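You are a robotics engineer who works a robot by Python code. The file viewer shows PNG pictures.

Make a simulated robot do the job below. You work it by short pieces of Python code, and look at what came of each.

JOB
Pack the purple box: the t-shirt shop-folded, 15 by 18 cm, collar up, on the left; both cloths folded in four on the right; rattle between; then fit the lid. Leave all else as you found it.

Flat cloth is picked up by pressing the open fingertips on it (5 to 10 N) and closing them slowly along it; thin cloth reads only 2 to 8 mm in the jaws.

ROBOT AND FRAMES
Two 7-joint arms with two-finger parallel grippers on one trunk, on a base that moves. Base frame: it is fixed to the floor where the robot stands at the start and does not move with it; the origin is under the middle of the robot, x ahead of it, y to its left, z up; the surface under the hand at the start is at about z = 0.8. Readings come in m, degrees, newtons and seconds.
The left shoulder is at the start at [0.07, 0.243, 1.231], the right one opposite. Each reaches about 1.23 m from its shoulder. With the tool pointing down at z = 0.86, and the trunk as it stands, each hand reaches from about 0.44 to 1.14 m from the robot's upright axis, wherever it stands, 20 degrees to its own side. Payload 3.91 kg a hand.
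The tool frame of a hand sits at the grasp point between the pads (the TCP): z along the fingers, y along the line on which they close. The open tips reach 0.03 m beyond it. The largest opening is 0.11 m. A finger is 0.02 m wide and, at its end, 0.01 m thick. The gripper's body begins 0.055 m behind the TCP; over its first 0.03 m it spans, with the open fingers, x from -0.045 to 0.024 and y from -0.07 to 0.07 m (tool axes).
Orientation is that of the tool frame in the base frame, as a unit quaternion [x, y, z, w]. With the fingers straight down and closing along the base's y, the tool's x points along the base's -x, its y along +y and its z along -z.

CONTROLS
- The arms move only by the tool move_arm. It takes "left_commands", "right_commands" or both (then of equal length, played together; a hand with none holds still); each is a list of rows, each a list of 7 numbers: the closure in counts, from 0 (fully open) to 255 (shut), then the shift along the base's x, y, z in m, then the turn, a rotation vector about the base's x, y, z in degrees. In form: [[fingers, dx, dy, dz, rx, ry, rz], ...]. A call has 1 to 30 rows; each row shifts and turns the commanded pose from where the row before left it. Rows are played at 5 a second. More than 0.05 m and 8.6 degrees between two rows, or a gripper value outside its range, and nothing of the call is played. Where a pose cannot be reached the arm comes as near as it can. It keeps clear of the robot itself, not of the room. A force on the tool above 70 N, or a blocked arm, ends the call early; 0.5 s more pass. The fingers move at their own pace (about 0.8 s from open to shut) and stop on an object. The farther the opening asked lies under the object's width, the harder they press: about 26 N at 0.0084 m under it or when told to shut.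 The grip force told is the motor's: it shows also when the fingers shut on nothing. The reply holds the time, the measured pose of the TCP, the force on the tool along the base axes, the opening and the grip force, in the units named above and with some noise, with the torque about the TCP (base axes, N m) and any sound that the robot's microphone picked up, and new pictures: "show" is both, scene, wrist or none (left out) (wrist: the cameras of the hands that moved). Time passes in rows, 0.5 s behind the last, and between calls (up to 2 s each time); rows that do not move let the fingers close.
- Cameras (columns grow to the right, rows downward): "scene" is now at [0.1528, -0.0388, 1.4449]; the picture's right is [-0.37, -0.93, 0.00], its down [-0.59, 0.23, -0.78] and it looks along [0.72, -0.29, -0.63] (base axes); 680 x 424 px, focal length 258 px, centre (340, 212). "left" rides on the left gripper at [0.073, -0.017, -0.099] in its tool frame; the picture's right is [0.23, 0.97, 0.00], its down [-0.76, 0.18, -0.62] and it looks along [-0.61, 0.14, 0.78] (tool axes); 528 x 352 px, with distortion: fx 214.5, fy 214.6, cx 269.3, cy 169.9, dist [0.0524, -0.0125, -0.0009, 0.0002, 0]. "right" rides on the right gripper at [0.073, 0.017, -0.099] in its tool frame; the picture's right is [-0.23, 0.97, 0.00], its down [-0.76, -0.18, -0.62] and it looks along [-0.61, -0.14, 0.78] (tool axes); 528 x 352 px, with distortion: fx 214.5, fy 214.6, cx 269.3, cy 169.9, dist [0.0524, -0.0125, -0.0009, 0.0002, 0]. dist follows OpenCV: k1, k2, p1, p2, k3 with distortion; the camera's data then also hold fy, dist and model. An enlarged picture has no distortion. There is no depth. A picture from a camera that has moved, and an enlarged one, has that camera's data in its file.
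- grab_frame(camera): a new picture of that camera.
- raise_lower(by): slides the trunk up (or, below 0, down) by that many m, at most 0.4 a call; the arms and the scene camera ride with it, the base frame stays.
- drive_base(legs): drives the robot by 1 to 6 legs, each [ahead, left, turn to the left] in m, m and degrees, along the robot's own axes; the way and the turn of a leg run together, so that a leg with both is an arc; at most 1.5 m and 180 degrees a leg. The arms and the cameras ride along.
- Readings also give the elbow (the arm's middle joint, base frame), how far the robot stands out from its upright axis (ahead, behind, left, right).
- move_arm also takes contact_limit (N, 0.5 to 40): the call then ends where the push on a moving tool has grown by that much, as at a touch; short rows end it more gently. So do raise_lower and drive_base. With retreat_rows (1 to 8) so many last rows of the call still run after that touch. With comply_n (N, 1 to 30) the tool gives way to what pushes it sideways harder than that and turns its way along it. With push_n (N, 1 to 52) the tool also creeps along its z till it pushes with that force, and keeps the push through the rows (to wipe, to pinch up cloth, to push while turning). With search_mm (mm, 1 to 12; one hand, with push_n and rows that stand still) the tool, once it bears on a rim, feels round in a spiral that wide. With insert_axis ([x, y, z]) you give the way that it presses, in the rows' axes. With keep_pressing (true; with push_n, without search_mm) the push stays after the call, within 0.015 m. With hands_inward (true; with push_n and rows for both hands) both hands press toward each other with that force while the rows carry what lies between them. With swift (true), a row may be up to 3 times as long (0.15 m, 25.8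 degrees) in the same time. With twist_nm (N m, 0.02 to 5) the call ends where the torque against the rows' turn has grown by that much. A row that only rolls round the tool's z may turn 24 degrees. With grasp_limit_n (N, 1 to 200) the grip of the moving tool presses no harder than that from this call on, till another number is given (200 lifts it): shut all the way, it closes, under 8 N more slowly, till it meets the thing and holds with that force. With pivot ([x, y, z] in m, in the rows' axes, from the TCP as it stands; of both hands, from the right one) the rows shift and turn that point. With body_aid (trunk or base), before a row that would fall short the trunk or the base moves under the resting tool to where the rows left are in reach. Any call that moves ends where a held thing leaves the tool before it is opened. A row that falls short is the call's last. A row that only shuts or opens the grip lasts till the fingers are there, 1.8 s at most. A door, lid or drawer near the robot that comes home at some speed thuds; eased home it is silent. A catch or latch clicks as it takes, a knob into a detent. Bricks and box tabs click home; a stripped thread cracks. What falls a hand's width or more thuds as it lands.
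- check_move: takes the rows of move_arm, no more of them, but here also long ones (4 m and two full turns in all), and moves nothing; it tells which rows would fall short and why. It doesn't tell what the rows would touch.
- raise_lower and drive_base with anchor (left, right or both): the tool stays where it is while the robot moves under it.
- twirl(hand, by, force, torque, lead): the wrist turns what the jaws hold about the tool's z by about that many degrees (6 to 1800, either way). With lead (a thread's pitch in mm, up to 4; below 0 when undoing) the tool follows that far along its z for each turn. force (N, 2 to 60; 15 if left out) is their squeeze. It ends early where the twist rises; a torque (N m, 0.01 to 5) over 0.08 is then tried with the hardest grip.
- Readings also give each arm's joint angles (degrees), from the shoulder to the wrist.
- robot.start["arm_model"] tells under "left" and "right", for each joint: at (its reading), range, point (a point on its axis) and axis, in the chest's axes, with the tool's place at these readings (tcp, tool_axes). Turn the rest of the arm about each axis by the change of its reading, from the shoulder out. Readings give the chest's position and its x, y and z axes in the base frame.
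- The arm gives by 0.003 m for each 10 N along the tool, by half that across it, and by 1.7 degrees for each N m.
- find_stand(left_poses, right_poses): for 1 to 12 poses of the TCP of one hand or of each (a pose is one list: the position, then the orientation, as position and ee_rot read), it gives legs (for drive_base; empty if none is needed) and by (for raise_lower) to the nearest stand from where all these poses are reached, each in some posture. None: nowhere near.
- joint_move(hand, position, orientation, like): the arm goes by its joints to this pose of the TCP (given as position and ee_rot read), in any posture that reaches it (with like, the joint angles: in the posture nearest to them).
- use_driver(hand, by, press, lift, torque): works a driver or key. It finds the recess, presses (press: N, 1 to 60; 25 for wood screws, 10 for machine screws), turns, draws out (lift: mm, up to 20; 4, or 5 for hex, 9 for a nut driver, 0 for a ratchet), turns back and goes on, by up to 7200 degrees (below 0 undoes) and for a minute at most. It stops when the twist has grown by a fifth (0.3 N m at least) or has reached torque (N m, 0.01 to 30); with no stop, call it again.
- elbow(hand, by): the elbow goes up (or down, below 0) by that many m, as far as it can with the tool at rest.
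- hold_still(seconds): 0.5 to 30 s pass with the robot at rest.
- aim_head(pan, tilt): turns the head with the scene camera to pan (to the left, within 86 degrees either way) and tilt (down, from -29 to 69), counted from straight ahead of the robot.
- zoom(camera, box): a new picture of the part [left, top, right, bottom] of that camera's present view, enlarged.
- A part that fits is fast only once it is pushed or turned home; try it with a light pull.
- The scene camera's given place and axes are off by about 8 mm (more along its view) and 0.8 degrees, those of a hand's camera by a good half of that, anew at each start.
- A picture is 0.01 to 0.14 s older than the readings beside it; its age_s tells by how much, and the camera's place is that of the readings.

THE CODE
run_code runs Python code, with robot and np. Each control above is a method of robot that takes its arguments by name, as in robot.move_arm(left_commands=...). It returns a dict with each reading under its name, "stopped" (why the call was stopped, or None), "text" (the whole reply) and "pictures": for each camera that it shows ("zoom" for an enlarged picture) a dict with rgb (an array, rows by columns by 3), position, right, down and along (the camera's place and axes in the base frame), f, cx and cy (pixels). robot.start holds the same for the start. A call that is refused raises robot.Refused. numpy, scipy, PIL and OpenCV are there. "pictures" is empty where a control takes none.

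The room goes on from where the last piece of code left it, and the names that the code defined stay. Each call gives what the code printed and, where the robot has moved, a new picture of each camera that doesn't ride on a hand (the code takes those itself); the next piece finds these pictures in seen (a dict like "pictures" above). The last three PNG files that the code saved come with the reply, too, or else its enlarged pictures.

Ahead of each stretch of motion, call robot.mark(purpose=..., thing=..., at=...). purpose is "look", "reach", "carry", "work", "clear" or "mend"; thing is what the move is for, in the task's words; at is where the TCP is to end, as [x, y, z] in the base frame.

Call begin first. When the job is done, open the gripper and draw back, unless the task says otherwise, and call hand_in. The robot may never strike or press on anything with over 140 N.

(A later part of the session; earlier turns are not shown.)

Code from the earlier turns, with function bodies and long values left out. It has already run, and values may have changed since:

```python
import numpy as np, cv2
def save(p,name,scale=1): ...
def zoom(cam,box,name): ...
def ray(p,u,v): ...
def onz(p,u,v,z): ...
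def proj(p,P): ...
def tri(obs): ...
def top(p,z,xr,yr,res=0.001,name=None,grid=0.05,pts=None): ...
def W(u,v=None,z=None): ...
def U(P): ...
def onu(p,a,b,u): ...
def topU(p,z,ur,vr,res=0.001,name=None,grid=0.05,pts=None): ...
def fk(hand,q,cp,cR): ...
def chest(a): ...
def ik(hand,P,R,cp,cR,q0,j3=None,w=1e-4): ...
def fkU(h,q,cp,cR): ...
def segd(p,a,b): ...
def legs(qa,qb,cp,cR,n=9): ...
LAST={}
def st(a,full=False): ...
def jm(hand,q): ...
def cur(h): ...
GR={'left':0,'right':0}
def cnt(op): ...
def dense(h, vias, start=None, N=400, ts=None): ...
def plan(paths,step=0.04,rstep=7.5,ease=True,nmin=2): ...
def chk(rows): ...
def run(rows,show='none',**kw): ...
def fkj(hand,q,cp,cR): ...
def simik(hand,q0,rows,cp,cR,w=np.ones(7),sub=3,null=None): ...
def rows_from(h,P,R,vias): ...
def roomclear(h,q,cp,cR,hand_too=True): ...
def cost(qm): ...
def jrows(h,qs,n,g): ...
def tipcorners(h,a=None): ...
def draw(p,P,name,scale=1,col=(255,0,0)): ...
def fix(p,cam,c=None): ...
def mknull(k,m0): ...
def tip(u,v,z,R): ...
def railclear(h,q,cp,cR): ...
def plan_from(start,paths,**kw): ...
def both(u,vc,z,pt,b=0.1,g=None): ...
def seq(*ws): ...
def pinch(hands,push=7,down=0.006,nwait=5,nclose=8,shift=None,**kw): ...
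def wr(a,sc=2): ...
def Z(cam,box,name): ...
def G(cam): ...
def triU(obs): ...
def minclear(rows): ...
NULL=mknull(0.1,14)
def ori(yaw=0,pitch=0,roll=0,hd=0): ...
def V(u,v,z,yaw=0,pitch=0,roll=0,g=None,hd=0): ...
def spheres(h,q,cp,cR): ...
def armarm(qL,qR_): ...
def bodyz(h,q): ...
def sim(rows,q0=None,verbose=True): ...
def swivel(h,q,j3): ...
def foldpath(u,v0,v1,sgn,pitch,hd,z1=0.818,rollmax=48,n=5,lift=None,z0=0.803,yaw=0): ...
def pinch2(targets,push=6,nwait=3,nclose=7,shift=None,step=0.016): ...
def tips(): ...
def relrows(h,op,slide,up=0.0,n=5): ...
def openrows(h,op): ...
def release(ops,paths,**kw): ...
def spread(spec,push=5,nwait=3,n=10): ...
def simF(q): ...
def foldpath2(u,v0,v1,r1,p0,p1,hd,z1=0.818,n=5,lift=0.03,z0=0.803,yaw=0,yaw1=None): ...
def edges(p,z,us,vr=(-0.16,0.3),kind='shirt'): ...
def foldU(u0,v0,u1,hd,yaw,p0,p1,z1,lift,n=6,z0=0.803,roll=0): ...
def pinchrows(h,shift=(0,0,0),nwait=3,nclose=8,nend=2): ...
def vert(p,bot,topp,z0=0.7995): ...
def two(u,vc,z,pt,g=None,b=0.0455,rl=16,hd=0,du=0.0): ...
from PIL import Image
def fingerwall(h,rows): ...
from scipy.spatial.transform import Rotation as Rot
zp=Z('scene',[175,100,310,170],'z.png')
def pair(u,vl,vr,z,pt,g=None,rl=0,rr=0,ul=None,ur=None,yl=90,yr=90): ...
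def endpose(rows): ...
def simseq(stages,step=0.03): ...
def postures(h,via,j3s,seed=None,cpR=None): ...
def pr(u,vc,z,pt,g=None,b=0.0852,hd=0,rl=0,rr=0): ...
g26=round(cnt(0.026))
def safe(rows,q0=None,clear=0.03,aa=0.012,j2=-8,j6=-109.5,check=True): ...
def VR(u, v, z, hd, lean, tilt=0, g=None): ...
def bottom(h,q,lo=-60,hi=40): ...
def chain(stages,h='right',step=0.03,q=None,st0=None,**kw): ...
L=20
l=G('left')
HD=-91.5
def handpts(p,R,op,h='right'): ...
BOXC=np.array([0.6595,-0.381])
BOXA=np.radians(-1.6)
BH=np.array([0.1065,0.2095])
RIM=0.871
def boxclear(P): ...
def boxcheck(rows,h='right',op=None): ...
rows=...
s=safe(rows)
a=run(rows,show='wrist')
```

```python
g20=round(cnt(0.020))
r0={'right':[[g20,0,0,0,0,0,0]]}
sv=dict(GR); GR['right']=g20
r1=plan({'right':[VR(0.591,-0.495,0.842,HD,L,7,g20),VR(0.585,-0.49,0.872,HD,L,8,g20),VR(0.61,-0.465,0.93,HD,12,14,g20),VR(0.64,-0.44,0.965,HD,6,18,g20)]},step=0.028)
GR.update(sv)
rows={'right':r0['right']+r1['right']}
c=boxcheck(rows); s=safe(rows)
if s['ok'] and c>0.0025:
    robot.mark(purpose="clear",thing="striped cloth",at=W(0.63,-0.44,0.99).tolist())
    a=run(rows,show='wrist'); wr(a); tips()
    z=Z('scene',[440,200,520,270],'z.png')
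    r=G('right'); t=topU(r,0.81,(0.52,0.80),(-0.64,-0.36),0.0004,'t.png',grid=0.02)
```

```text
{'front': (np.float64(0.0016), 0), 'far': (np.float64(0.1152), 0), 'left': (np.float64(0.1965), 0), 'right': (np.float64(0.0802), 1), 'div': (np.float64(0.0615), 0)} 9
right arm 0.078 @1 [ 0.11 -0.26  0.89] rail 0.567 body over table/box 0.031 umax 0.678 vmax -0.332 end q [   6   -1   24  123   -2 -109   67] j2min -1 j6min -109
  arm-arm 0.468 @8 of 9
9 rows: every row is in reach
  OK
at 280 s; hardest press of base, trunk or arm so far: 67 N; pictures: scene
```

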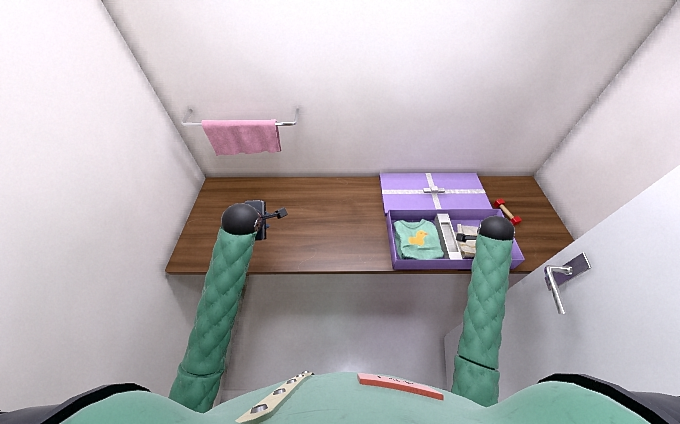

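```python
g16=round(cnt(0.016))
r0={'right':[[g16,0,0,0,0,0,0]]}
sv=dict(GR); GR['right']=g16
r1=plan({'right':[VR(0.592,-0.495,0.842,HD,L,7,g16),VR(0.586,-0.49,0.872,HD,L,9,g20),VR(0.61,-0.465,0.93,HD,12,18,g20),VR(0.64,-0.44,0.965,HD,6,24,g20)]},step=0.028)
GR.update(sv)
rows={'right':r0['right']+r1['right']}
c=boxcheck(rows); s=safe(rows)
if s['ok'] and c>0.0025:
    robot.mark(purpose="clear",thing="striped cloth",at=W(0.63,-0.44,0.99).tolist())
    a=run(rows,show='wrist'); wr(a); tips()
    z=Z('scene',[440,200,520,270],'z.png')
    r=G('right'); t=topU(r,0.81,(0.52,0.80),(-0.64,-0.36),0.0004,'t.png',grid=0.02)
```

```text
{'front': (np.float64(0.0034), 0), 'far': (np.float64(0.1152), 0), 'left': (np.float64(0.1965), 0), 'right': (np.float64(0.0802), 1), 'div': (np.float64(0.0615), 0)} 9
right arm 0.078 @0 [ 0.1  -0.25  0.89] rail 0.574 body over table/box 0.031 umax 0.668 vmax -0.332 end q [   4   -2   25  125    1 -103   67] j2min -2 j6min -103
  arm-arm 0.465 @8 of 9
9 rows: every row is in reach
  OK
t 283.4 stopped None
  left U [0.6603 0.2521 0.9711] F [0.1 0.  0.1] open 0.026 grip 0.1 elb [0.111 0.372 0.902] q [ -4  12  -8 127   4 -85 104]
  right U [ 0.628  -0.4367  0.9914] F [-0.1  0.1  0. ] open 0.0195 grip 0.0 elb [ 0.174 -0.22   0.895] q [   4   -2   25  125    1 -103   67]
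   ["right joints allow a turn about the tool's z of: [20.0, -320.0]", 'hardest press of base, trunk or arm so far: 67 N', 'stops so far: 3, the hardest at 87 N']
left tip [0.6781 0.252  0.947 ]
right tip [ 0.6401 -0.4401  0.9642]
at 283 s; hardest press of base, trunk or arm so far: 67 N; pictures: scene, r.png, z.png, t.png
```

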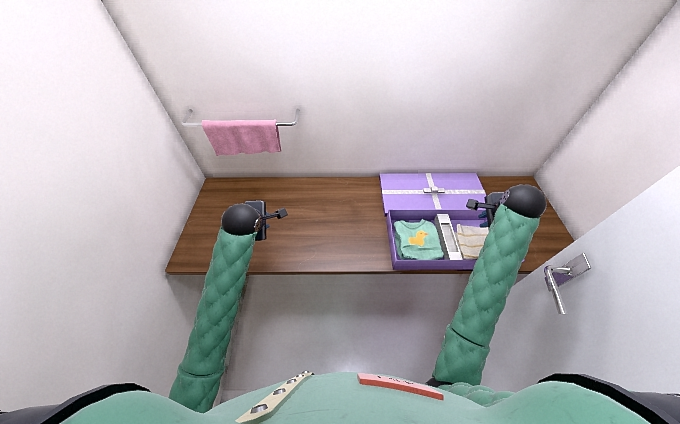

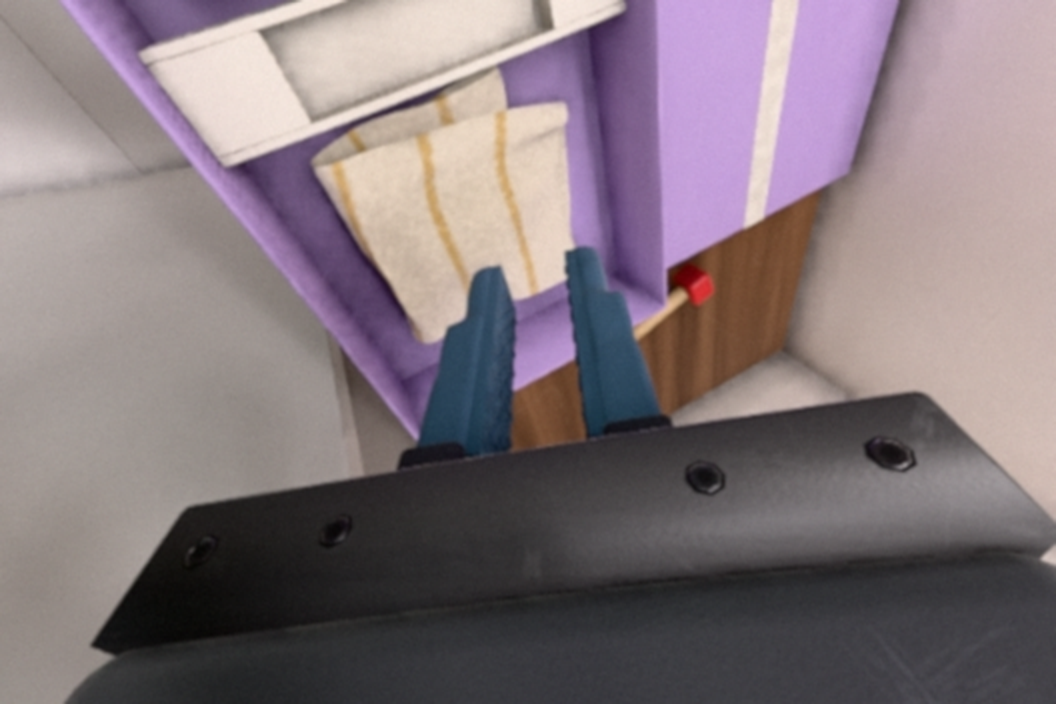

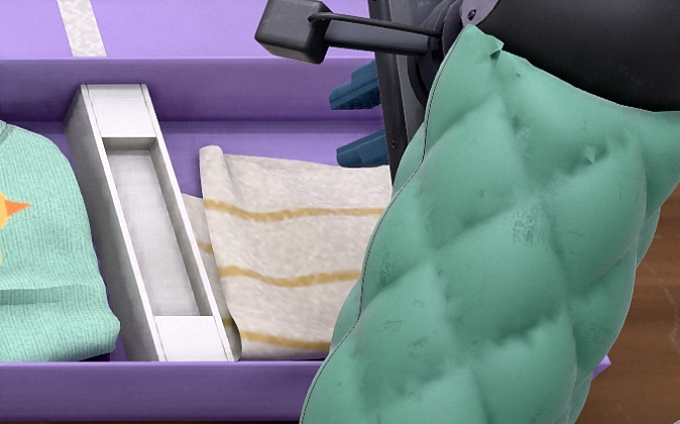

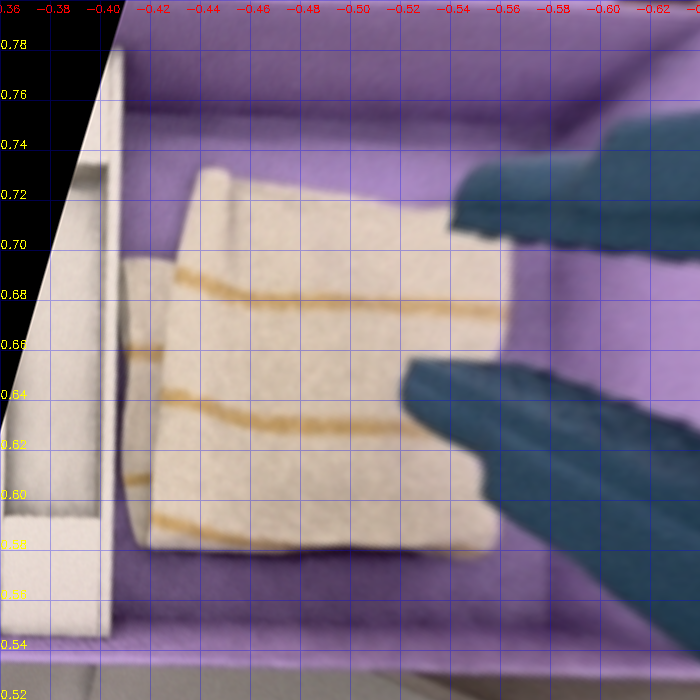

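```python
rows=plan({'right':[VR(0.70,-0.448,0.90,HD,2,20,255),VR(0.7305,-0.452,0.835,HD,0,15,255),VR(0.7315,-0.452,0.815,HD,0,15,255)]},step=0.028)
c=boxcheck(rows); s=safe(rows)
if s['ok'] and c>0.006:
    robot.mark(purpose="reach",thing="striped cloth",at=W(0.724,-0.452,0.835).tolist())
    a=run(rows)
    rows=plan({'right':[VR(0.7315,-0.452,0.804,HD,0,15,255)]},step=0.002,ease=False)
    a=run(rows,show='wrist',contact_limit=2.5); wr(a); tips()
```

```text
{'front': (np.float64(0.0864), 8), 'far': (np.float64(0.0179), 8), 'left': (np.float64(0.1937), 8), 'right': (np.float64(0.0954), 8), 'div': (np.float64(0.0375), 8)} 9
right arm 0.083 @8 [ 0.23 -0.24  0.91] rail 0.563 body over table/box 0.012 umax 0.772 vmax -0.334 end q [ 10   0  25 100   2 -95  67] j2min -1 j6min -102
  arm-arm 0.466 @0 of 9
9 rows: every row is in reach
  OK
t 286.4 stopped None
  left U [0.6602 0.2519 0.9712] F [ 0.2 -0.3 -0.2] open 0.026 grip 0.1 elb [0.11  0.373 0.902] q [ -4  12  -8 128   4 -85 104]
  right U [ 0.7235 -0.4518  0.8443] F [-0.2  0.1  0. ] open 0.0 grip 20.2 elb [ 0.233 -0.242  0.905] q [ 10   0  24 100   3 -95  67]
   ["right joints allow a turn about the tool's z of: [40.0, -300.0]", 'hardest press of base, trunk or arm so far: 67 N', 'stops so far: 3, the hardest at 87 N']
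t 288.2 stopped stopped in row 6 (right hand): the force on the tool changed by as much as was asked; the commanded pose now lies on the row's line, as far along as the tool got
  left U [0.6605 0.2518 0.9712] F [ 0.2 -0.3 -0.2] open 0.026 grip 0.0 elb [0.111 0.372 0.902] q [ -4  12  -8 128   4 -85 104]
  right U [ 0.7239 -0.452   0.8368] F [-0.   0.4  1. ] open 0.0 grip 20.3 elb [ 0.231 -0.243  0.905] q [ 10   0  24  99   3 -94  67]
   ["right joints allow a turn about the tool's z of: [30.0, -300.0]", 'hardest press of base, trunk or arm so far: 67 N', 'stops so far: 3, the hardest at 87 N', "stopped in row 6 (right hand): the force on the tool changed by as much as was asked; the commanded pose now lies on the row's line, as far along as the tool got"]
left tip [0.6783 0.2517 0.9471]
right tip [ 0.7316 -0.452   0.8078]
at 288 s; hardest press of base, trunk or arm so far: 67 N; pictures: scene, r.png
```

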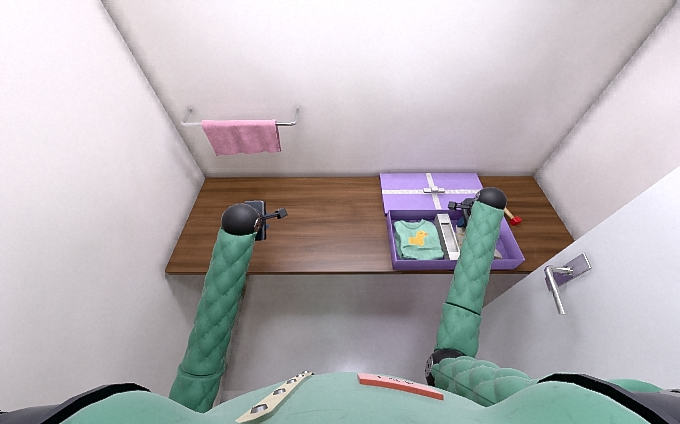

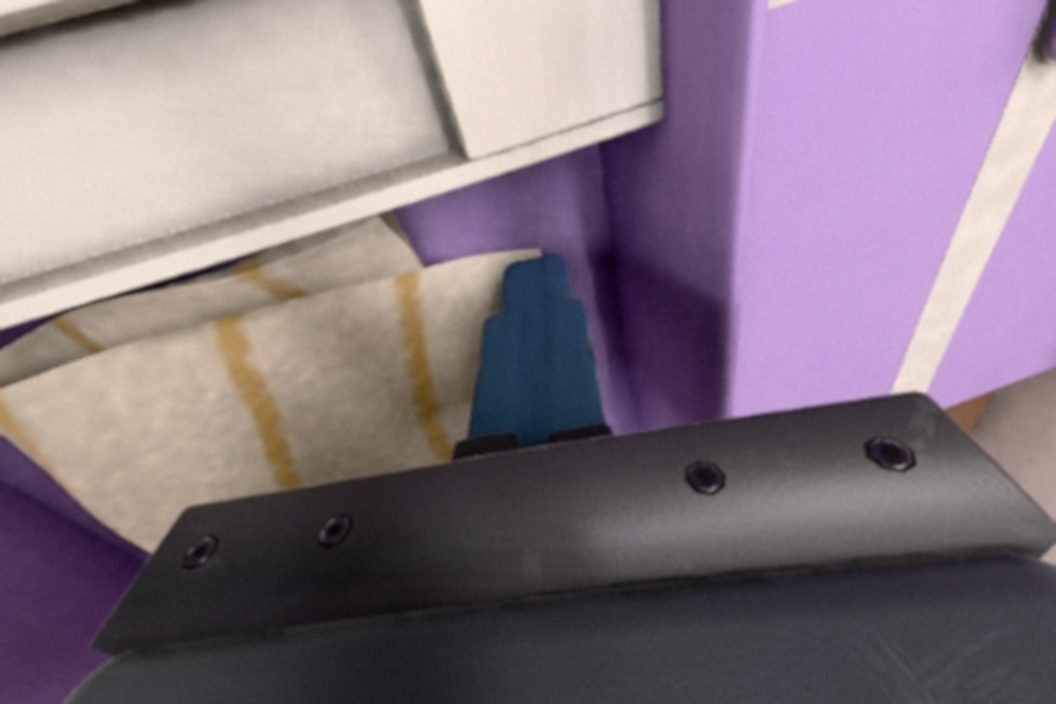

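```python
robot.mark(purpose="work",thing="striped cloth",at=W(0.704,-0.43,0.837).tolist())
rows=plan({'right':[VR(0.7245,-0.441,0.8074,HD+3,0,15,255),VR(0.7115,-0.430,0.8076,HD+6,0,15,255)]},step=0.004)
c=boxcheck(rows); s=safe(rows)
if s['ok'] and c>0.006:
    a=run(rows,show='wrist'); wr(a); tips()
    r=G('right'); t=topU(r,0.81,(0.52,0.80),(-0.64,-0.36),0.0004,'t.png',grid=0.02)
```

```text
{'front': (np.float64(0.0625), 9), 'far': (np.float64(0.0181), 0), 'left': (np.float64(0.17), 9), 'right': (np.float64(0.0942), 0), 'div': (np.float64(0.0143), 9)} 10
right arm 0.077 @9 [ 0.2  -0.24  0.9 ] rail 0.565 body over table/box 0.006 umax 0.773 vmax -0.334 end q [  7   0  22 103   4 -95  63] j2min 0 j6min -94
  arm-arm 0.476 @2 of 10
10 rows: every row is in reach
  OK
t 290.5 stopped None
  left U [0.6602 0.252  0.9712] F [ 0.  -0.1 -0.1] open 0.026 grip 0.1 elb [0.111 0.372 0.902] q [ -4  12  -8 128   4 -85 104]
  right U [ 0.7034 -0.4303  0.8367] F [ 0.6 -0.   1.6] open 0.0 grip 20.3 elb [ 0.204 -0.238  0.899] q [  7   0  22 102   4 -95  63]
   ["right joints allow a turn about the tool's z of: [30.0, -300.0]", 'hardest press of base, trunk or arm so far: 67 N', 'stops so far: 3, the hardest at 87 N']
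left tip [0.6781 0.2519 0.9471]
right tip [ 0.7112 -0.4302  0.8077]
at 291 s; hardest press of base, trunk or arm so far: 67 N; pictures: scene, r.png, t.png
```

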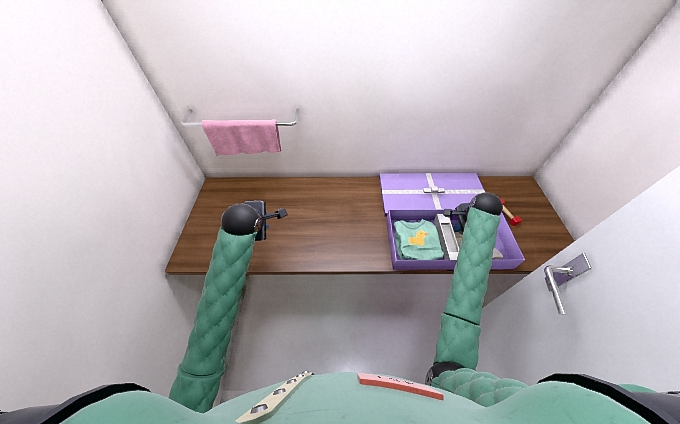

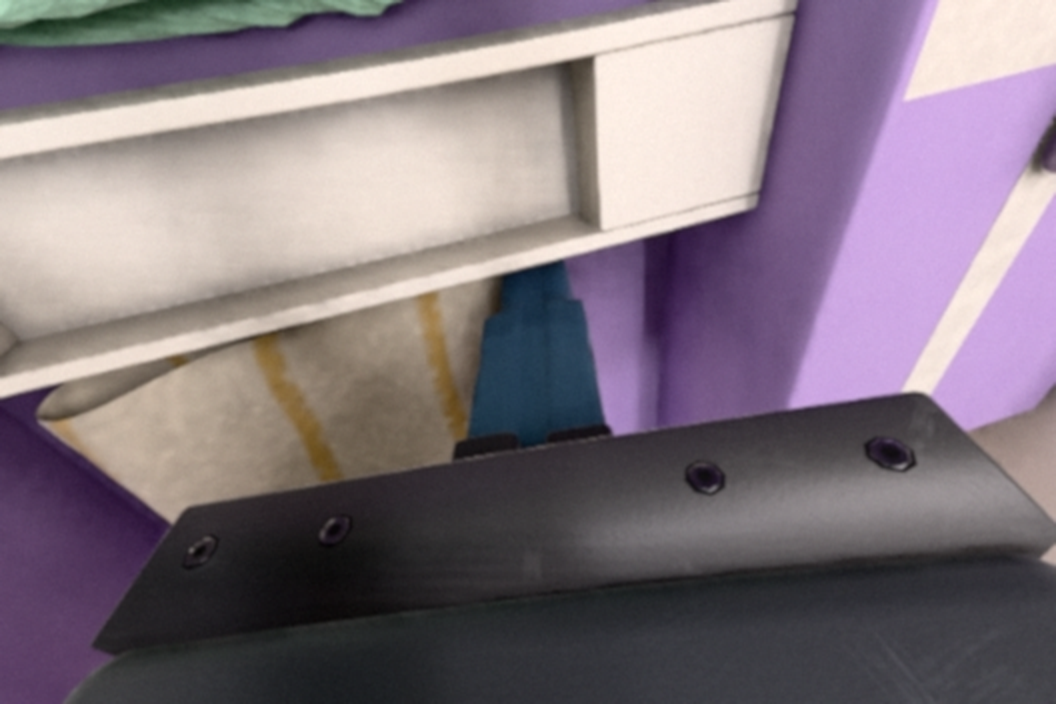

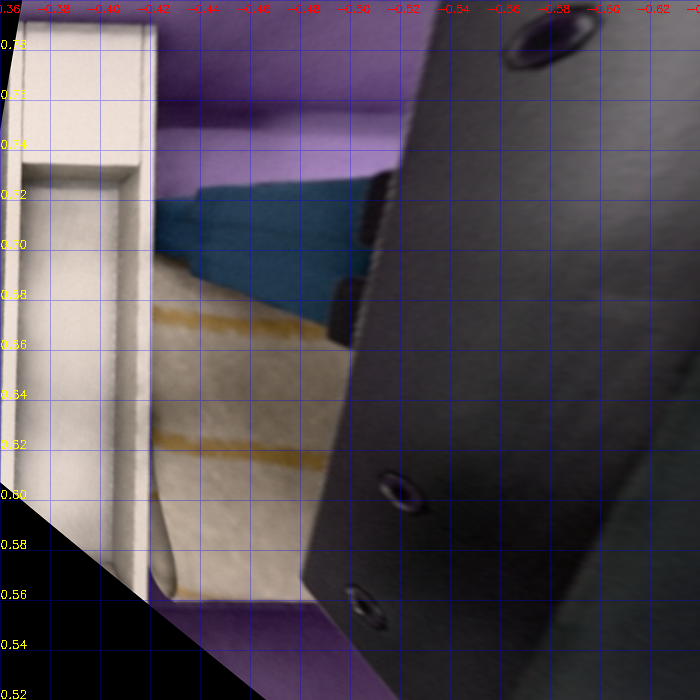

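```python
robot.mark(purpose="clear",thing="striped cloth",at=W(0.69,-0.43,0.99).tolist())
rows=plan({'right':[VR(0.711,-0.431,0.83,HD+6,0,15,255),VR(0.705,-0.433,0.89,HD+6,0,18,255),VR(0.70,-0.43,0.96,HD+12,0,23,255)]},step=0.032)
c=boxcheck(rows); s=safe(rows)
if s['ok'] and c>0.006:
    a=run(rows,show='wrist'); wr(a); tips()
    r=G('right'); t=topU(r,0.81,(0.52,0.80),(-0.64,-0.36),0.0004,'t.png',grid=0.02)
    z=Z('scene',[440,200,520,270],'z.png')
```

```text
{'front': (np.float64(0.0647), 0), 'far': (np.float64(0.0379), 0), 'left': (np.float64(0.1739), 0), 'right': (np.float64(0.1133), 0), 'div': (np.float64(0.015), 0)} 6
right arm 0.090 @0 [ 0.21 -0.24  0.9 ] rail 0.553 body over table/box 0.023 umax 0.754 vmax -0.333 end q [   9    2   22  117    8 -104   60] j2min 0 j6min -104
  arm-arm 0.478 @0 of 6
6 rows: every row is in reach
  OK
t 292.4 stopped None
  left U [0.6605 0.2519 0.9711] F [ 0.1 -0.2  0.1] open 0.026 grip 0.0 elb [0.111 0.372 0.902] q [ -4  12  -8 128   4 -85 104]
  right U [ 0.6887 -0.4295  0.9875] F [-0.1  0.1  0. ] open 0.0 grip 20.0 elb [ 0.218 -0.258  0.903] q [   8    2   22  118    8 -104   60]
   ["right joints allow a turn about the tool's z of: [30.0, -300.0]", 'hardest press of base, trunk or arm so far: 67 N', 'stops so far: 3, the hardest at 87 N']
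left tip [0.6783 0.2518 0.947 ]
right tip [ 0.7004 -0.4295  0.9599]
at 292 s; hardest press of base, trunk or arm so far: 67 N; pictures: scene, r.png, t.png, z.png
```

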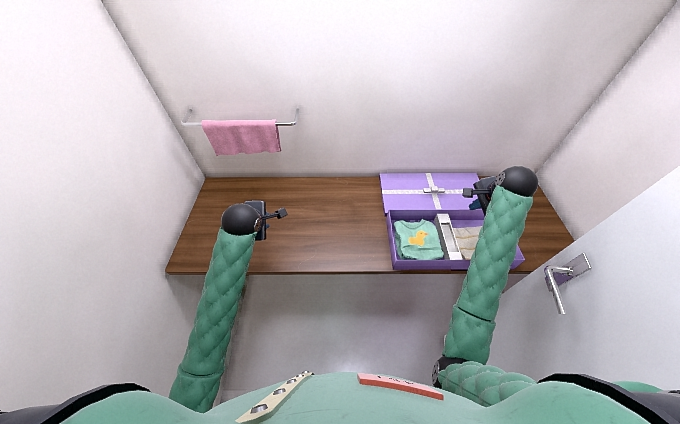

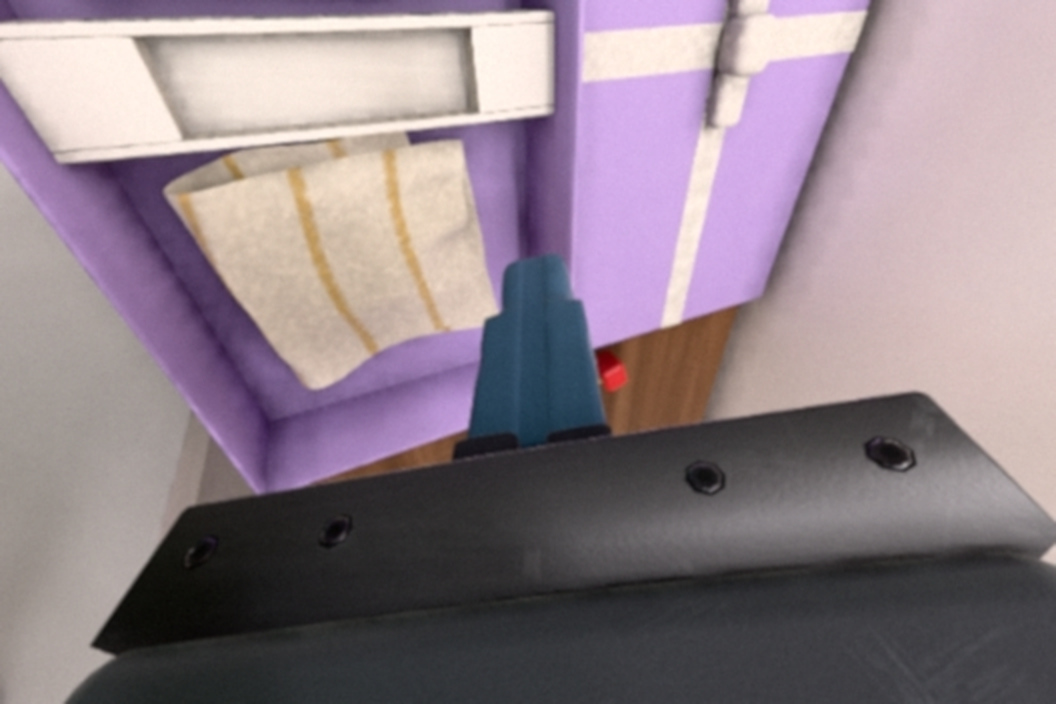

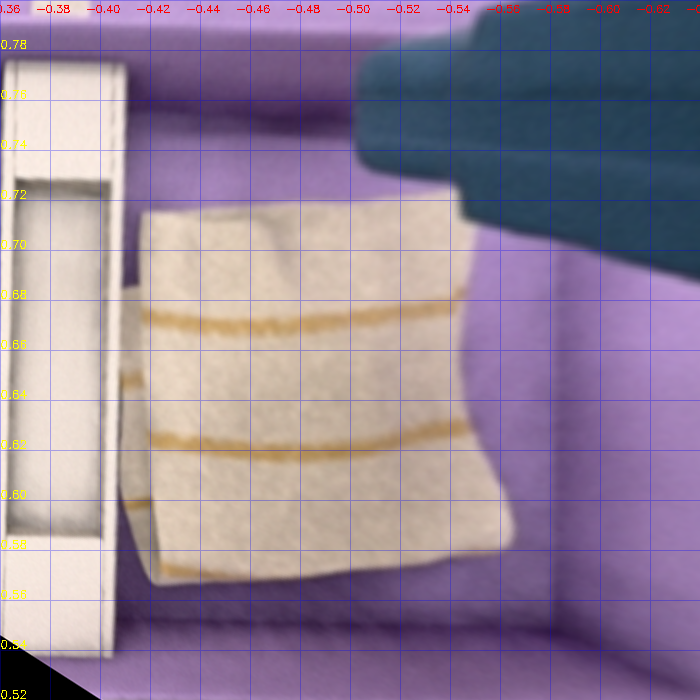

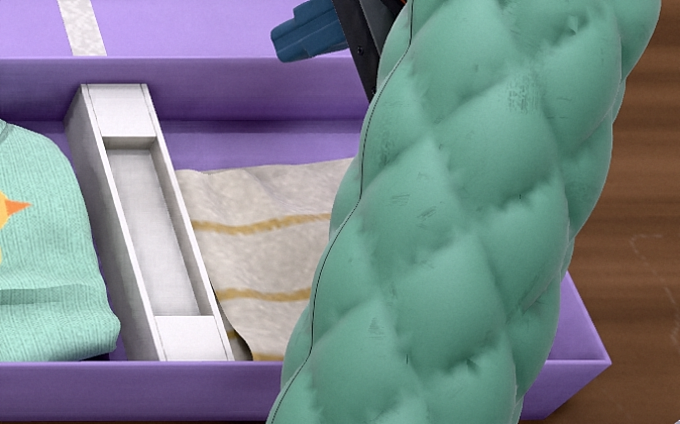

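```python
g30=round(cnt(0.032))
def railplan(y1,y2,v1=-0.2,v2=0.05):
    return plan({'right':[V(0.715,v1,1.0,y1,26,0,255),V(0.775,v2,1.08,y2,29,0,220),V(0.875,0.255,1.185,90,30,0,g30)],
                 'left':[V(0.70,0.29,1.0,90,35,0,g26),V(0.775,0.36,1.09,90,33,0,g30),V(0.875,0.435,1.185,90,30,0,g30)]},step=0.045,rstep=8.3)
for y1,y2 in[(-10,55),(0,70),(-25,50)]:
    rows=railplan(y1,y2); print(y1,y2,len(rows['right'])); s=sim(rows)
    S=simik('right',np.array(LAST['right_joint angles']),rows['right'],*chest(LAST),null=NULL)
    print(S[::2,1].round(),[round(fkU('right',q,*chest(LAST))[0][1],2) for q in S[::2]])
```

```text
-10 55 27
right arm 0.088 @15 [ 0.34 -0.35  0.96] rail 0.075 body over table/box 0.145 umax 0.890 vmax 0.302 end q [  59   -4  -57   85   24 -104  -30] j2min -3 j6min -108
left arm 0.076 @26 [0.4  0.48 1.03] rail 0.074 body over table/box 0.178 umax 0.888 vmax 0.482 end q [  32   24    1  108   25 -108   97] j2min 12 j6min -107
  arm-arm 0.036 @26 of 27
[ 3.  5.  7. 10. 12. 14. 15. 16. 15. 13. 10.  5. -0. -4.] [np.float64(-0.42), np.float64(-0.37), np.float64(-0.33), np.float64(-0.28), np.float64(-0.24), np.float64(-0.19), np.float64(-0.14), np.float64(-0.09), np.float64(-0.03), np.float64(0.02), np.float64(0.08), np.float64(0.15), np.float64(0.22), np.float64(0.26)]
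0 70 29
right arm 0.058 @17 [ 0.35 -0.37  0.98] rail 0.075 body over table/box 0.145 umax 0.890 vmax 0.302 end q [  59   -4  -56   85   24 -104  -31] j2min -3 j6min -107
left arm 0.076 @28 [0.4  0.48 1.03] rail 0.074 body over table/box 0.178 umax 0.888 vmax 0.482 end q [  32   24    1  108   25 -108   97] j2min 12 j6min -107
  arm-arm 0.036 @28 of 29
[ 3.  5.  8. 11. 13. 16. 18. 19. 19. 18. 16. 12.  6.  0. -4.] [np.float64(-0.42), np.float64(-0.38), np.float64(-0.34), np.float64(-0.3), np.float64(-0.26), np.float64(-0.22), np.float64(-0.17), np.float64(-0.13), np.float64(-0.08), np.float64(-0.03), np.float64(0.02), np.float64(0.08), np.float64(0.15), np.float64(0.22), np.float64(0.26)]
-25 50 26
right arm 0.108 @15 [ 0.36 -0.32  0.97] rail 0.075 body over table/box 0.146 umax 0.890 vmax 0.302 end q [  59   -4  -57   85   24 -104  -30] j2min -3 j6min -108
left arm 0.076 @25 [0.4  0.48 1.03] rail 0.074 body over table/box 0.180 umax 0.888 vmax 0.482 end q [  32   24    1  108   25 -108   97] j2min 12 j6min -107
  arm-arm 0.036 @25 of 26
[ 2.  3.  5.  7.  9. 11. 12. 13. 13. 11.  8.  3. -2.] [np.float64(-0.41), np.float64(-0.35), np.float64(-0.29), np.float64(-0.23), np.float64(-0.18), np.float64(-0.13), np.float64(-0.09), np.float64(-0.05), np.float64(0.0), np.float64(0.05), np.float64(0.11), np.float64(0.18), np.float64(0.24)]
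at 292 s; hardest press of base, trunk or arm so far: 67 N; pictures: none, as the robot has not moved
```

```python
rows=plan({'right':[V(0.715,-0.2,1.0,-20,28,0,255),V(0.78,0.05,1.08,52,32,0,220),V(0.893,0.255,1.18,90,35,0,g30)],
           'left':[V(0.705,0.29,1.0,90,37,0,g26),V(0.78,0.355,1.09,90,37,0,g30),V(0.893,0.43,1.18,90,35,0,g30)]},step=0.045,rstep=8.3)
s=safe(rows,clear=0.06,j6=-106.5)
if s['ok']:
    robot.mark(purpose="reach",thing="pink cloth",at=W(0.93,0.35,1.145).tolist())
    a=run(rows,show='wrist'); wr(a); tips()
    z=Z('scene',[165,70,320,175],'z.png')
```

```text
right arm 0.103 @15 [ 0.34 -0.33  0.96] rail 0.060 body over table/box 0.146 umax 0.899 vmax 0.302 end q [  58   -4  -57   85   19 -101  -32] j2min -3 j6min -106
left arm 0.091 @26 [0.4  0.46 1.02] rail 0.058 body over table/box 0.179 umax 0.897 vmax 0.477 end q [  31   22    2  107   22 -102   95] j2min 12 j6min -102
  arm-arm 0.031 @26 of 27
27 rows: every row is in reach
  OK
t 298.9 stopped None
  left U [0.876  0.4324 1.2042] F [-0.  -0.2  0.1] open 0.032 grip 0.0 elb [0.397 0.459 1.017] q [  30   22    2  109   22 -103   95]
  right U [0.8757 0.2552 1.2041] F [-0.1  0.2  0. ] open 0.032 grip 0.1 elb [ 0.569 -0.163  1.156] q [  57   -4  -56   87   16 -102  -32]
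   ["left joints allow a turn about the tool's z of: [310.0, -120.0]", "right joints allow a turn about the tool's z of: [80.0, -170.0]", 'hardest press of base, trunk or arm so far: 67 N', 'stops so far: 3, the hardest at 87 N']
left tip [0.8933 0.4322 1.1797]
right tip [0.8929 0.2551 1.1795]
at 299 s; hardest press of base, trunk or arm so far: 67 N; pictures: scene, l.png, r.png, z.png
```

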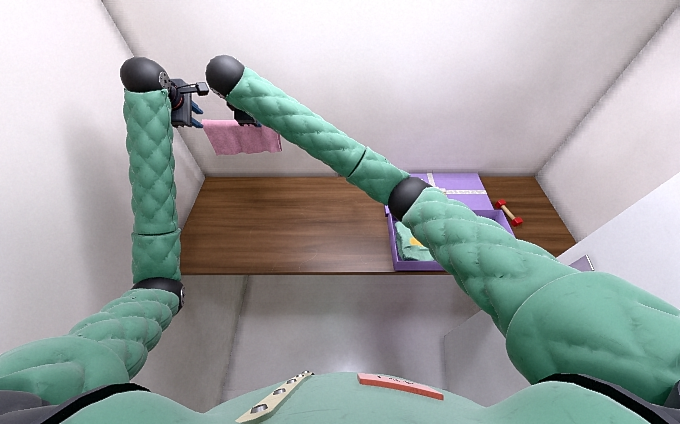

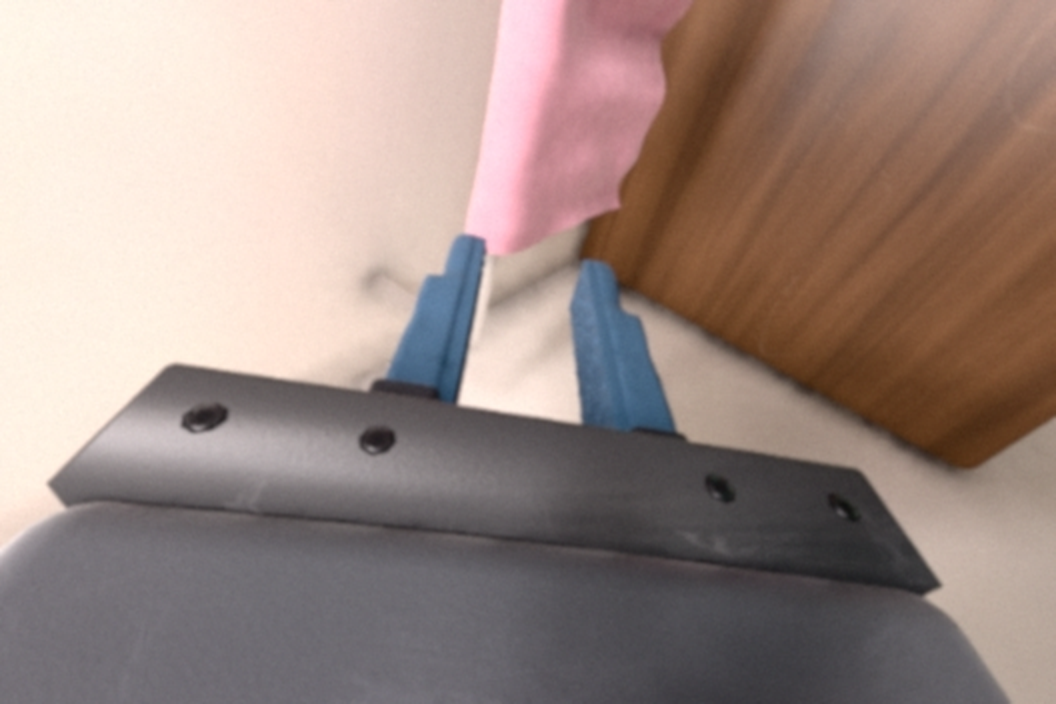

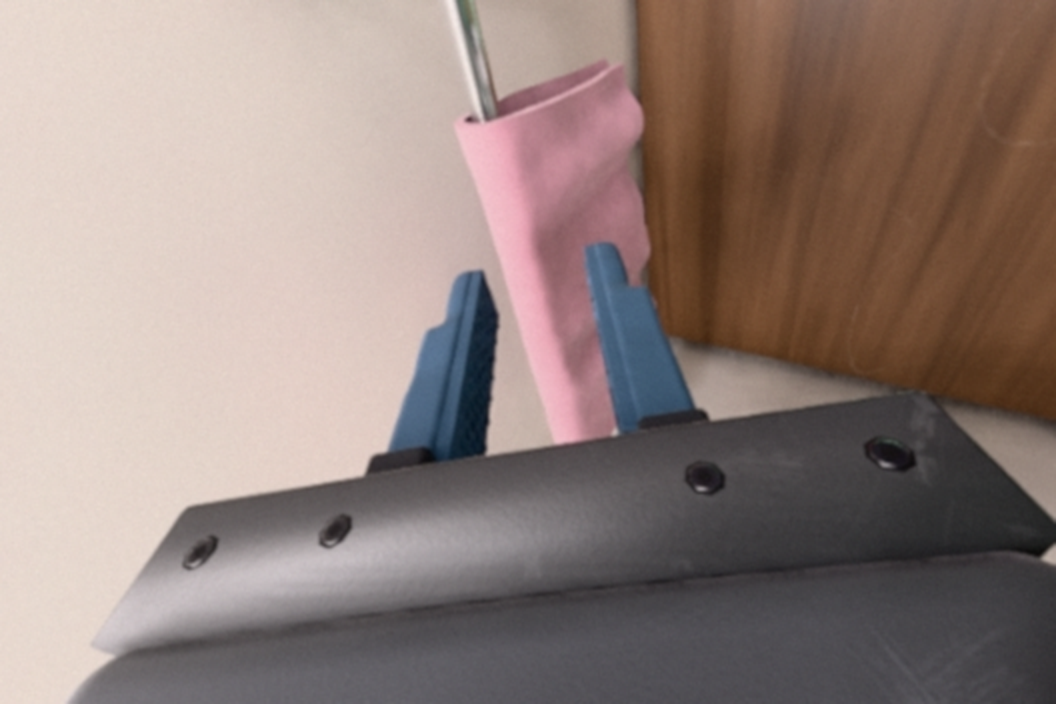

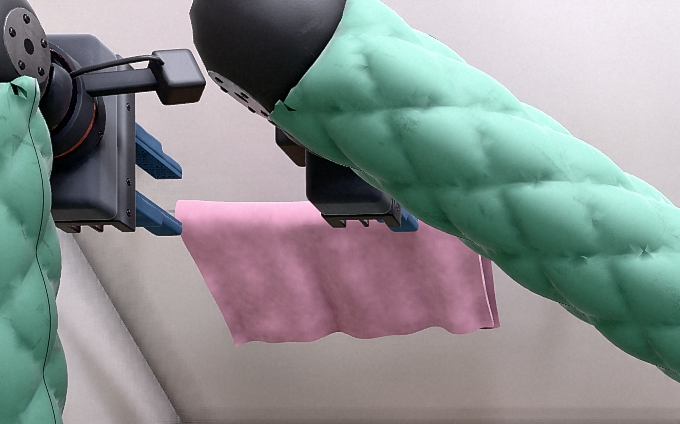

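```python
zr=Z('right',[205,0,345,95],'r.png')
zl=Z('left',[160,60,340,180],'l.png')
zs=Z('scene',[262,115,302,160],'z.png')
print(U(zr['position']),U(zl['position']))
```

```text
[0.8067 0.18   1.2751] [0.8297 0.3584 1.2926]
at 299 s; hardest press of base, trunk or arm so far: 67 N; pictures: r.png, l.png, z.png
```

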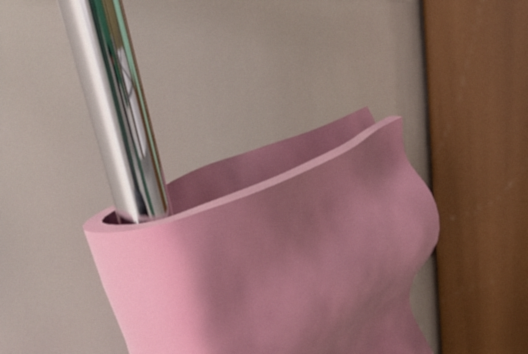

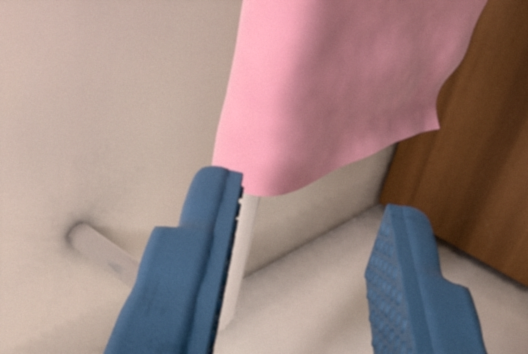

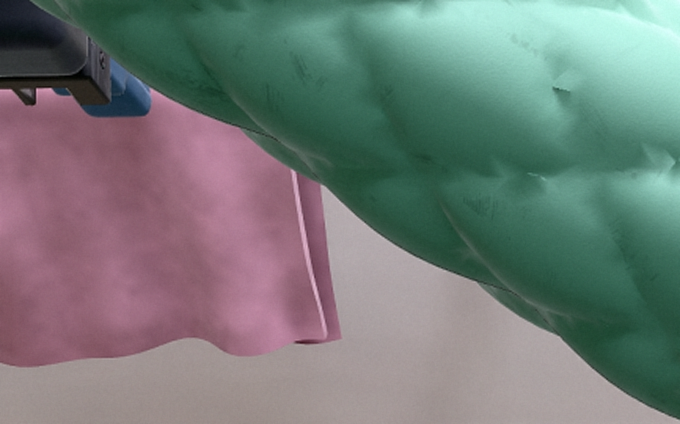

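```python
print('front BR',triU([(zr,401,117),(zs,324,338)]))
print('back BR',triU([(zr,367,107),(zs,341,338)]))
print('rail at edge',triU([(zr,139,208),(zp,503,157)]))
print('top at edge',triU([(zr,84,228),(zp,502,136)]))
print('front BL',triU([(zl,439,128),(zp,207,320)]))
print('left end rail',triU([(zl,243,190),(zp,131,160)]))
print('left mount',triU([(zl,80,237),(zp,75,92)]))
def ray(p,x,y):
    d=np.array(p['along'])+np.array(p['right'])*(x-p['cx'])/p['f']+np.array(p['down'])*(y-p['cy'])/p['f'];return U(np.array(p['position'])),U(d/np.linalg.norm(d))
def ang(p,a,b): return np.arccos(ray(p,*a)[1]@ray(p,*b)[1])
print('rail angular width right',ang(zr,(111,192),(164,178)),'scene',ang(zp,(540,148.5),(540,165.5)))
for p,a in[(zr,(139,190)),(zr,(90,0)),(zl,(246,200)),(zl,(226,320))]:
    o,d=ray(p,*a); print(o.round(3),d.round(4),'slope du/dz',d[0]/d[2],'u at z1.125',(o+d*(1.125-o[2])/d[2]).round(4))
o,d=ray(zp,540,157); print((o+d*(1.125-o[2])/d[2]).round(4),d[0]/d[2])
```

```text
front BR (array([0.9412, 0.2243, 1.0115]), [0.0026, 0.0026])
back BR (array([0.9609, 0.2226, 0.9956]), [0.0029, 0.0029])
rail at edge (array([0.958 , 0.2197, 1.1148]), [0.0045, 0.0045])
top at edge (array([0.968 , 0.2202, 1.1245]), [0.0043, 0.0043])
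front BL (array([0.9374, 0.4631, 0.9918]), [0.001, 0.001])
left end rail (array([0.9636, 0.4775, 1.1089]), [0.0014, 0.0014])
left mount (array([1.0807, 0.5664, 1.0908]), [0.0012, 0.0012])
rail angular width right 0.05835017553547103 scene 0.01150351434964414
[0.807 0.18  1.275] [ 0.68    0.1419 -0.7193] slope du/dz -0.9453180249110091 u at z1.125 [0.9486 0.2096 1.125 ]
[0.807 0.18  1.275] [ 0.6842 -0.0223 -0.729 ] slope du/dz -0.938575163364949 u at z1.125 [0.9476 0.1754 1.125 ]
[0.83  0.358 1.293] [ 0.5137  0.4714 -0.7169] slope du/dz -0.7165920700509827 u at z1.125 [0.9498 0.4686 1.125 ]
[0.83  0.358 1.293] [ 0.4519  0.6278 -0.6338] slope du/dz -0.7129078024574975 u at z1.125 [0.9492 0.5244 1.125 ]
[0.9401 0.1951 1.125 ] -1.5220021409195528
at 299 s; hardest press of base, trunk or arm so far: 67 N; pictures: none, as the robot has not moved
```

```python
print(U(l['position']),l['rgb'].shape,l.get('dist'))
Image.fromarray(l['rgb'][40:240,0:150]).resize((750,1000),Image.BICUBIC).save('l.png')
```

```text
[0.6122 0.1792 1.0585] (352, 528, 3) [ 0.0524 -0.0125 -0.0009  0.0002  0.    ]
at 299 s; hardest press of base, trunk or arm so far: 67 N; pictures: l.png
```

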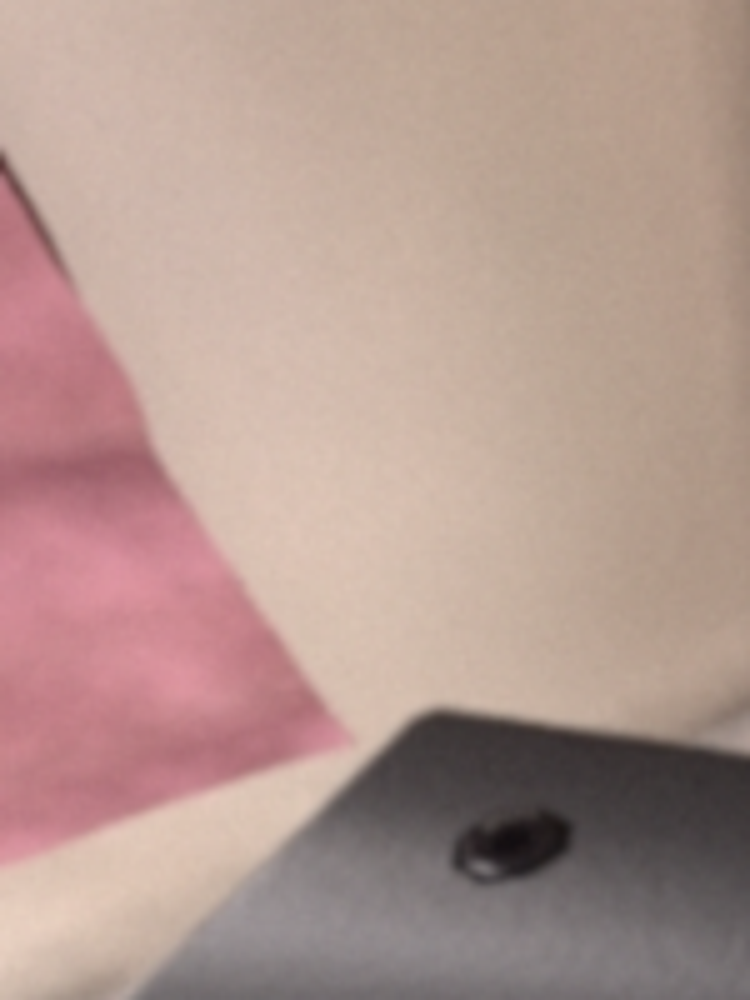

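```python
import cv2
rayU=ray
def ray(p,x,y):
    if p.get('dist') is not None and np.any(np.array(p['dist'])!=0):
        K=np.array([[p['f'],0,p['cx']],[0,p.get('fy',p['f']),p['cy']],[0,0,1.]])
        xn,yn=cv2.undistortPoints(np.array([[[x,y]]],float),K,np.array(p['dist'],float))[0,0]
    else: xn,yn=(x-p['cx'])/p['f'],(y-p['cy'])/p['f']
    d=np.array(p['along'])+np.array(p['right'])*xn+np.array(p['down'])*yn
    return np.array(p['position'],float),d/np.linalg.norm(d)
def rayU(p,x,y):
    o,d=ray(p,x,y);return U(o),U(d)
print('front BL',triU([(zl,439,128),(l,355/5-0.5,40+742/5-0.5)]))
for x,y in[(355,742),(255,600),(155,450),(130,375),(75,285),(0,165),(0,145)]:
    o,d=rayU(l,x/5-0.5,40+y/5-0.5); print((x,y),[(o+d*(uu-o[0])/d[0]).round(3) for uu in(0.935,0.96)])
```

```text
front BL (array([0.9331, 0.4564, 1.0064]), [0.0009, 0.0009])
(355, 742) [array([0.935, 0.457, 1.006]), array([0.96 , 0.478, 1.002])]
(255, 600) [array([0.935, 0.403, 1.012]), array([0.96 , 0.42 , 1.008])]
(155, 450) [array([0.935, 0.358, 1.016]), array([0.96 , 0.372, 1.013])]
(130, 375) [array([0.935, 0.34 , 1.014]), array([0.96 , 0.353, 1.011])]
(75, 285) [array([0.935, 0.32 , 1.016]), array([0.96 , 0.331, 1.012])]
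(0, 165) [array([0.935, 0.296, 1.017]), array([0.96 , 0.306, 1.014])]
(0, 145) [array([0.935, 0.293, 1.016]), array([0.96 , 0.302, 1.013])]
at 299 s; hardest press of base, trunk or arm so far: 67 N; pictures: none, as the robot has not moved
```

```python
PT=28; ax=np.array([np.sin(np.radians(PT)),-np.cos(np.radians(PT))])
def railpose(d,cl=(0.952,1.122),cr=(0.951,1.122),g=None,pt=PT):
    return {'left':V(cl[0]+d*ax[0],0.430,cl[1]+d*ax[1],90,pt,0,g,-1),'right':V(cr[0]+d*ax[0],0.260,cr[1]+d*ax[1],90,pt,0,g,-1)}
rows=plan(seq(railpose(-0.024,g=g30)),step=0.02)
s=safe(rows,clear=0.06,j6=-106.5)
if s['ok']:
    a=run(rows,show='wrist'); wr(a); tips()
    zr2=Z('right',[190,0,370,150],'r2.png'); zl2=Z('left',[170,70,350,190],'l2.png')
```

```text
left arm 0.088 @0 [0.4  0.46 1.02] rail 0.007 body over table/box 0.388 umax 0.956 vmax 0.481 end q [  35   21   -1   98   22 -103   94] j2min 21 j6min -103
right arm 0.207 @4 [ 0.57 -0.13  1.17] rail 0.008 body over table/box 0.389 umax 0.954 vmax 0.309 end q [ 58  -6 -54  76  20 -98 -35] j2min -6 j6min -101
  arm-arm 0.027 @4 of 5
5 rows: every row is in reach
  OK
t 300.8 stopped None
  left U [0.9269 0.4298 1.1708] F [ 0.1 -0.2  0. ] open 0.032 grip 0.1 elb [0.433 0.448 1.039] q [  35   21   -1   98   21 -104   94]
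  right U [0.9261 0.2599 1.1688] F [-0.1 -0.   0.1] open 0.032 grip 0.1 elb [ 0.573 -0.14   1.169] q [ 58  -6 -54  76  20 -98 -36]
   ["left joints allow a turn about the tool's z of: [300.0, -120.0]", "right joints allow a turn about the tool's z of: [80.0, -160.0]", 'hardest press of base, trunk or arm so far: 67 N', 'stops so far: 3, the hardest at 87 N']
left tip [0.9409 0.4296 1.1442]
right tip [0.9402 0.2597 1.1424]
at 301 s; hardest press of base, trunk or arm so far: 67 N; pictures: scene, r.png, r2.png, l2.png
```

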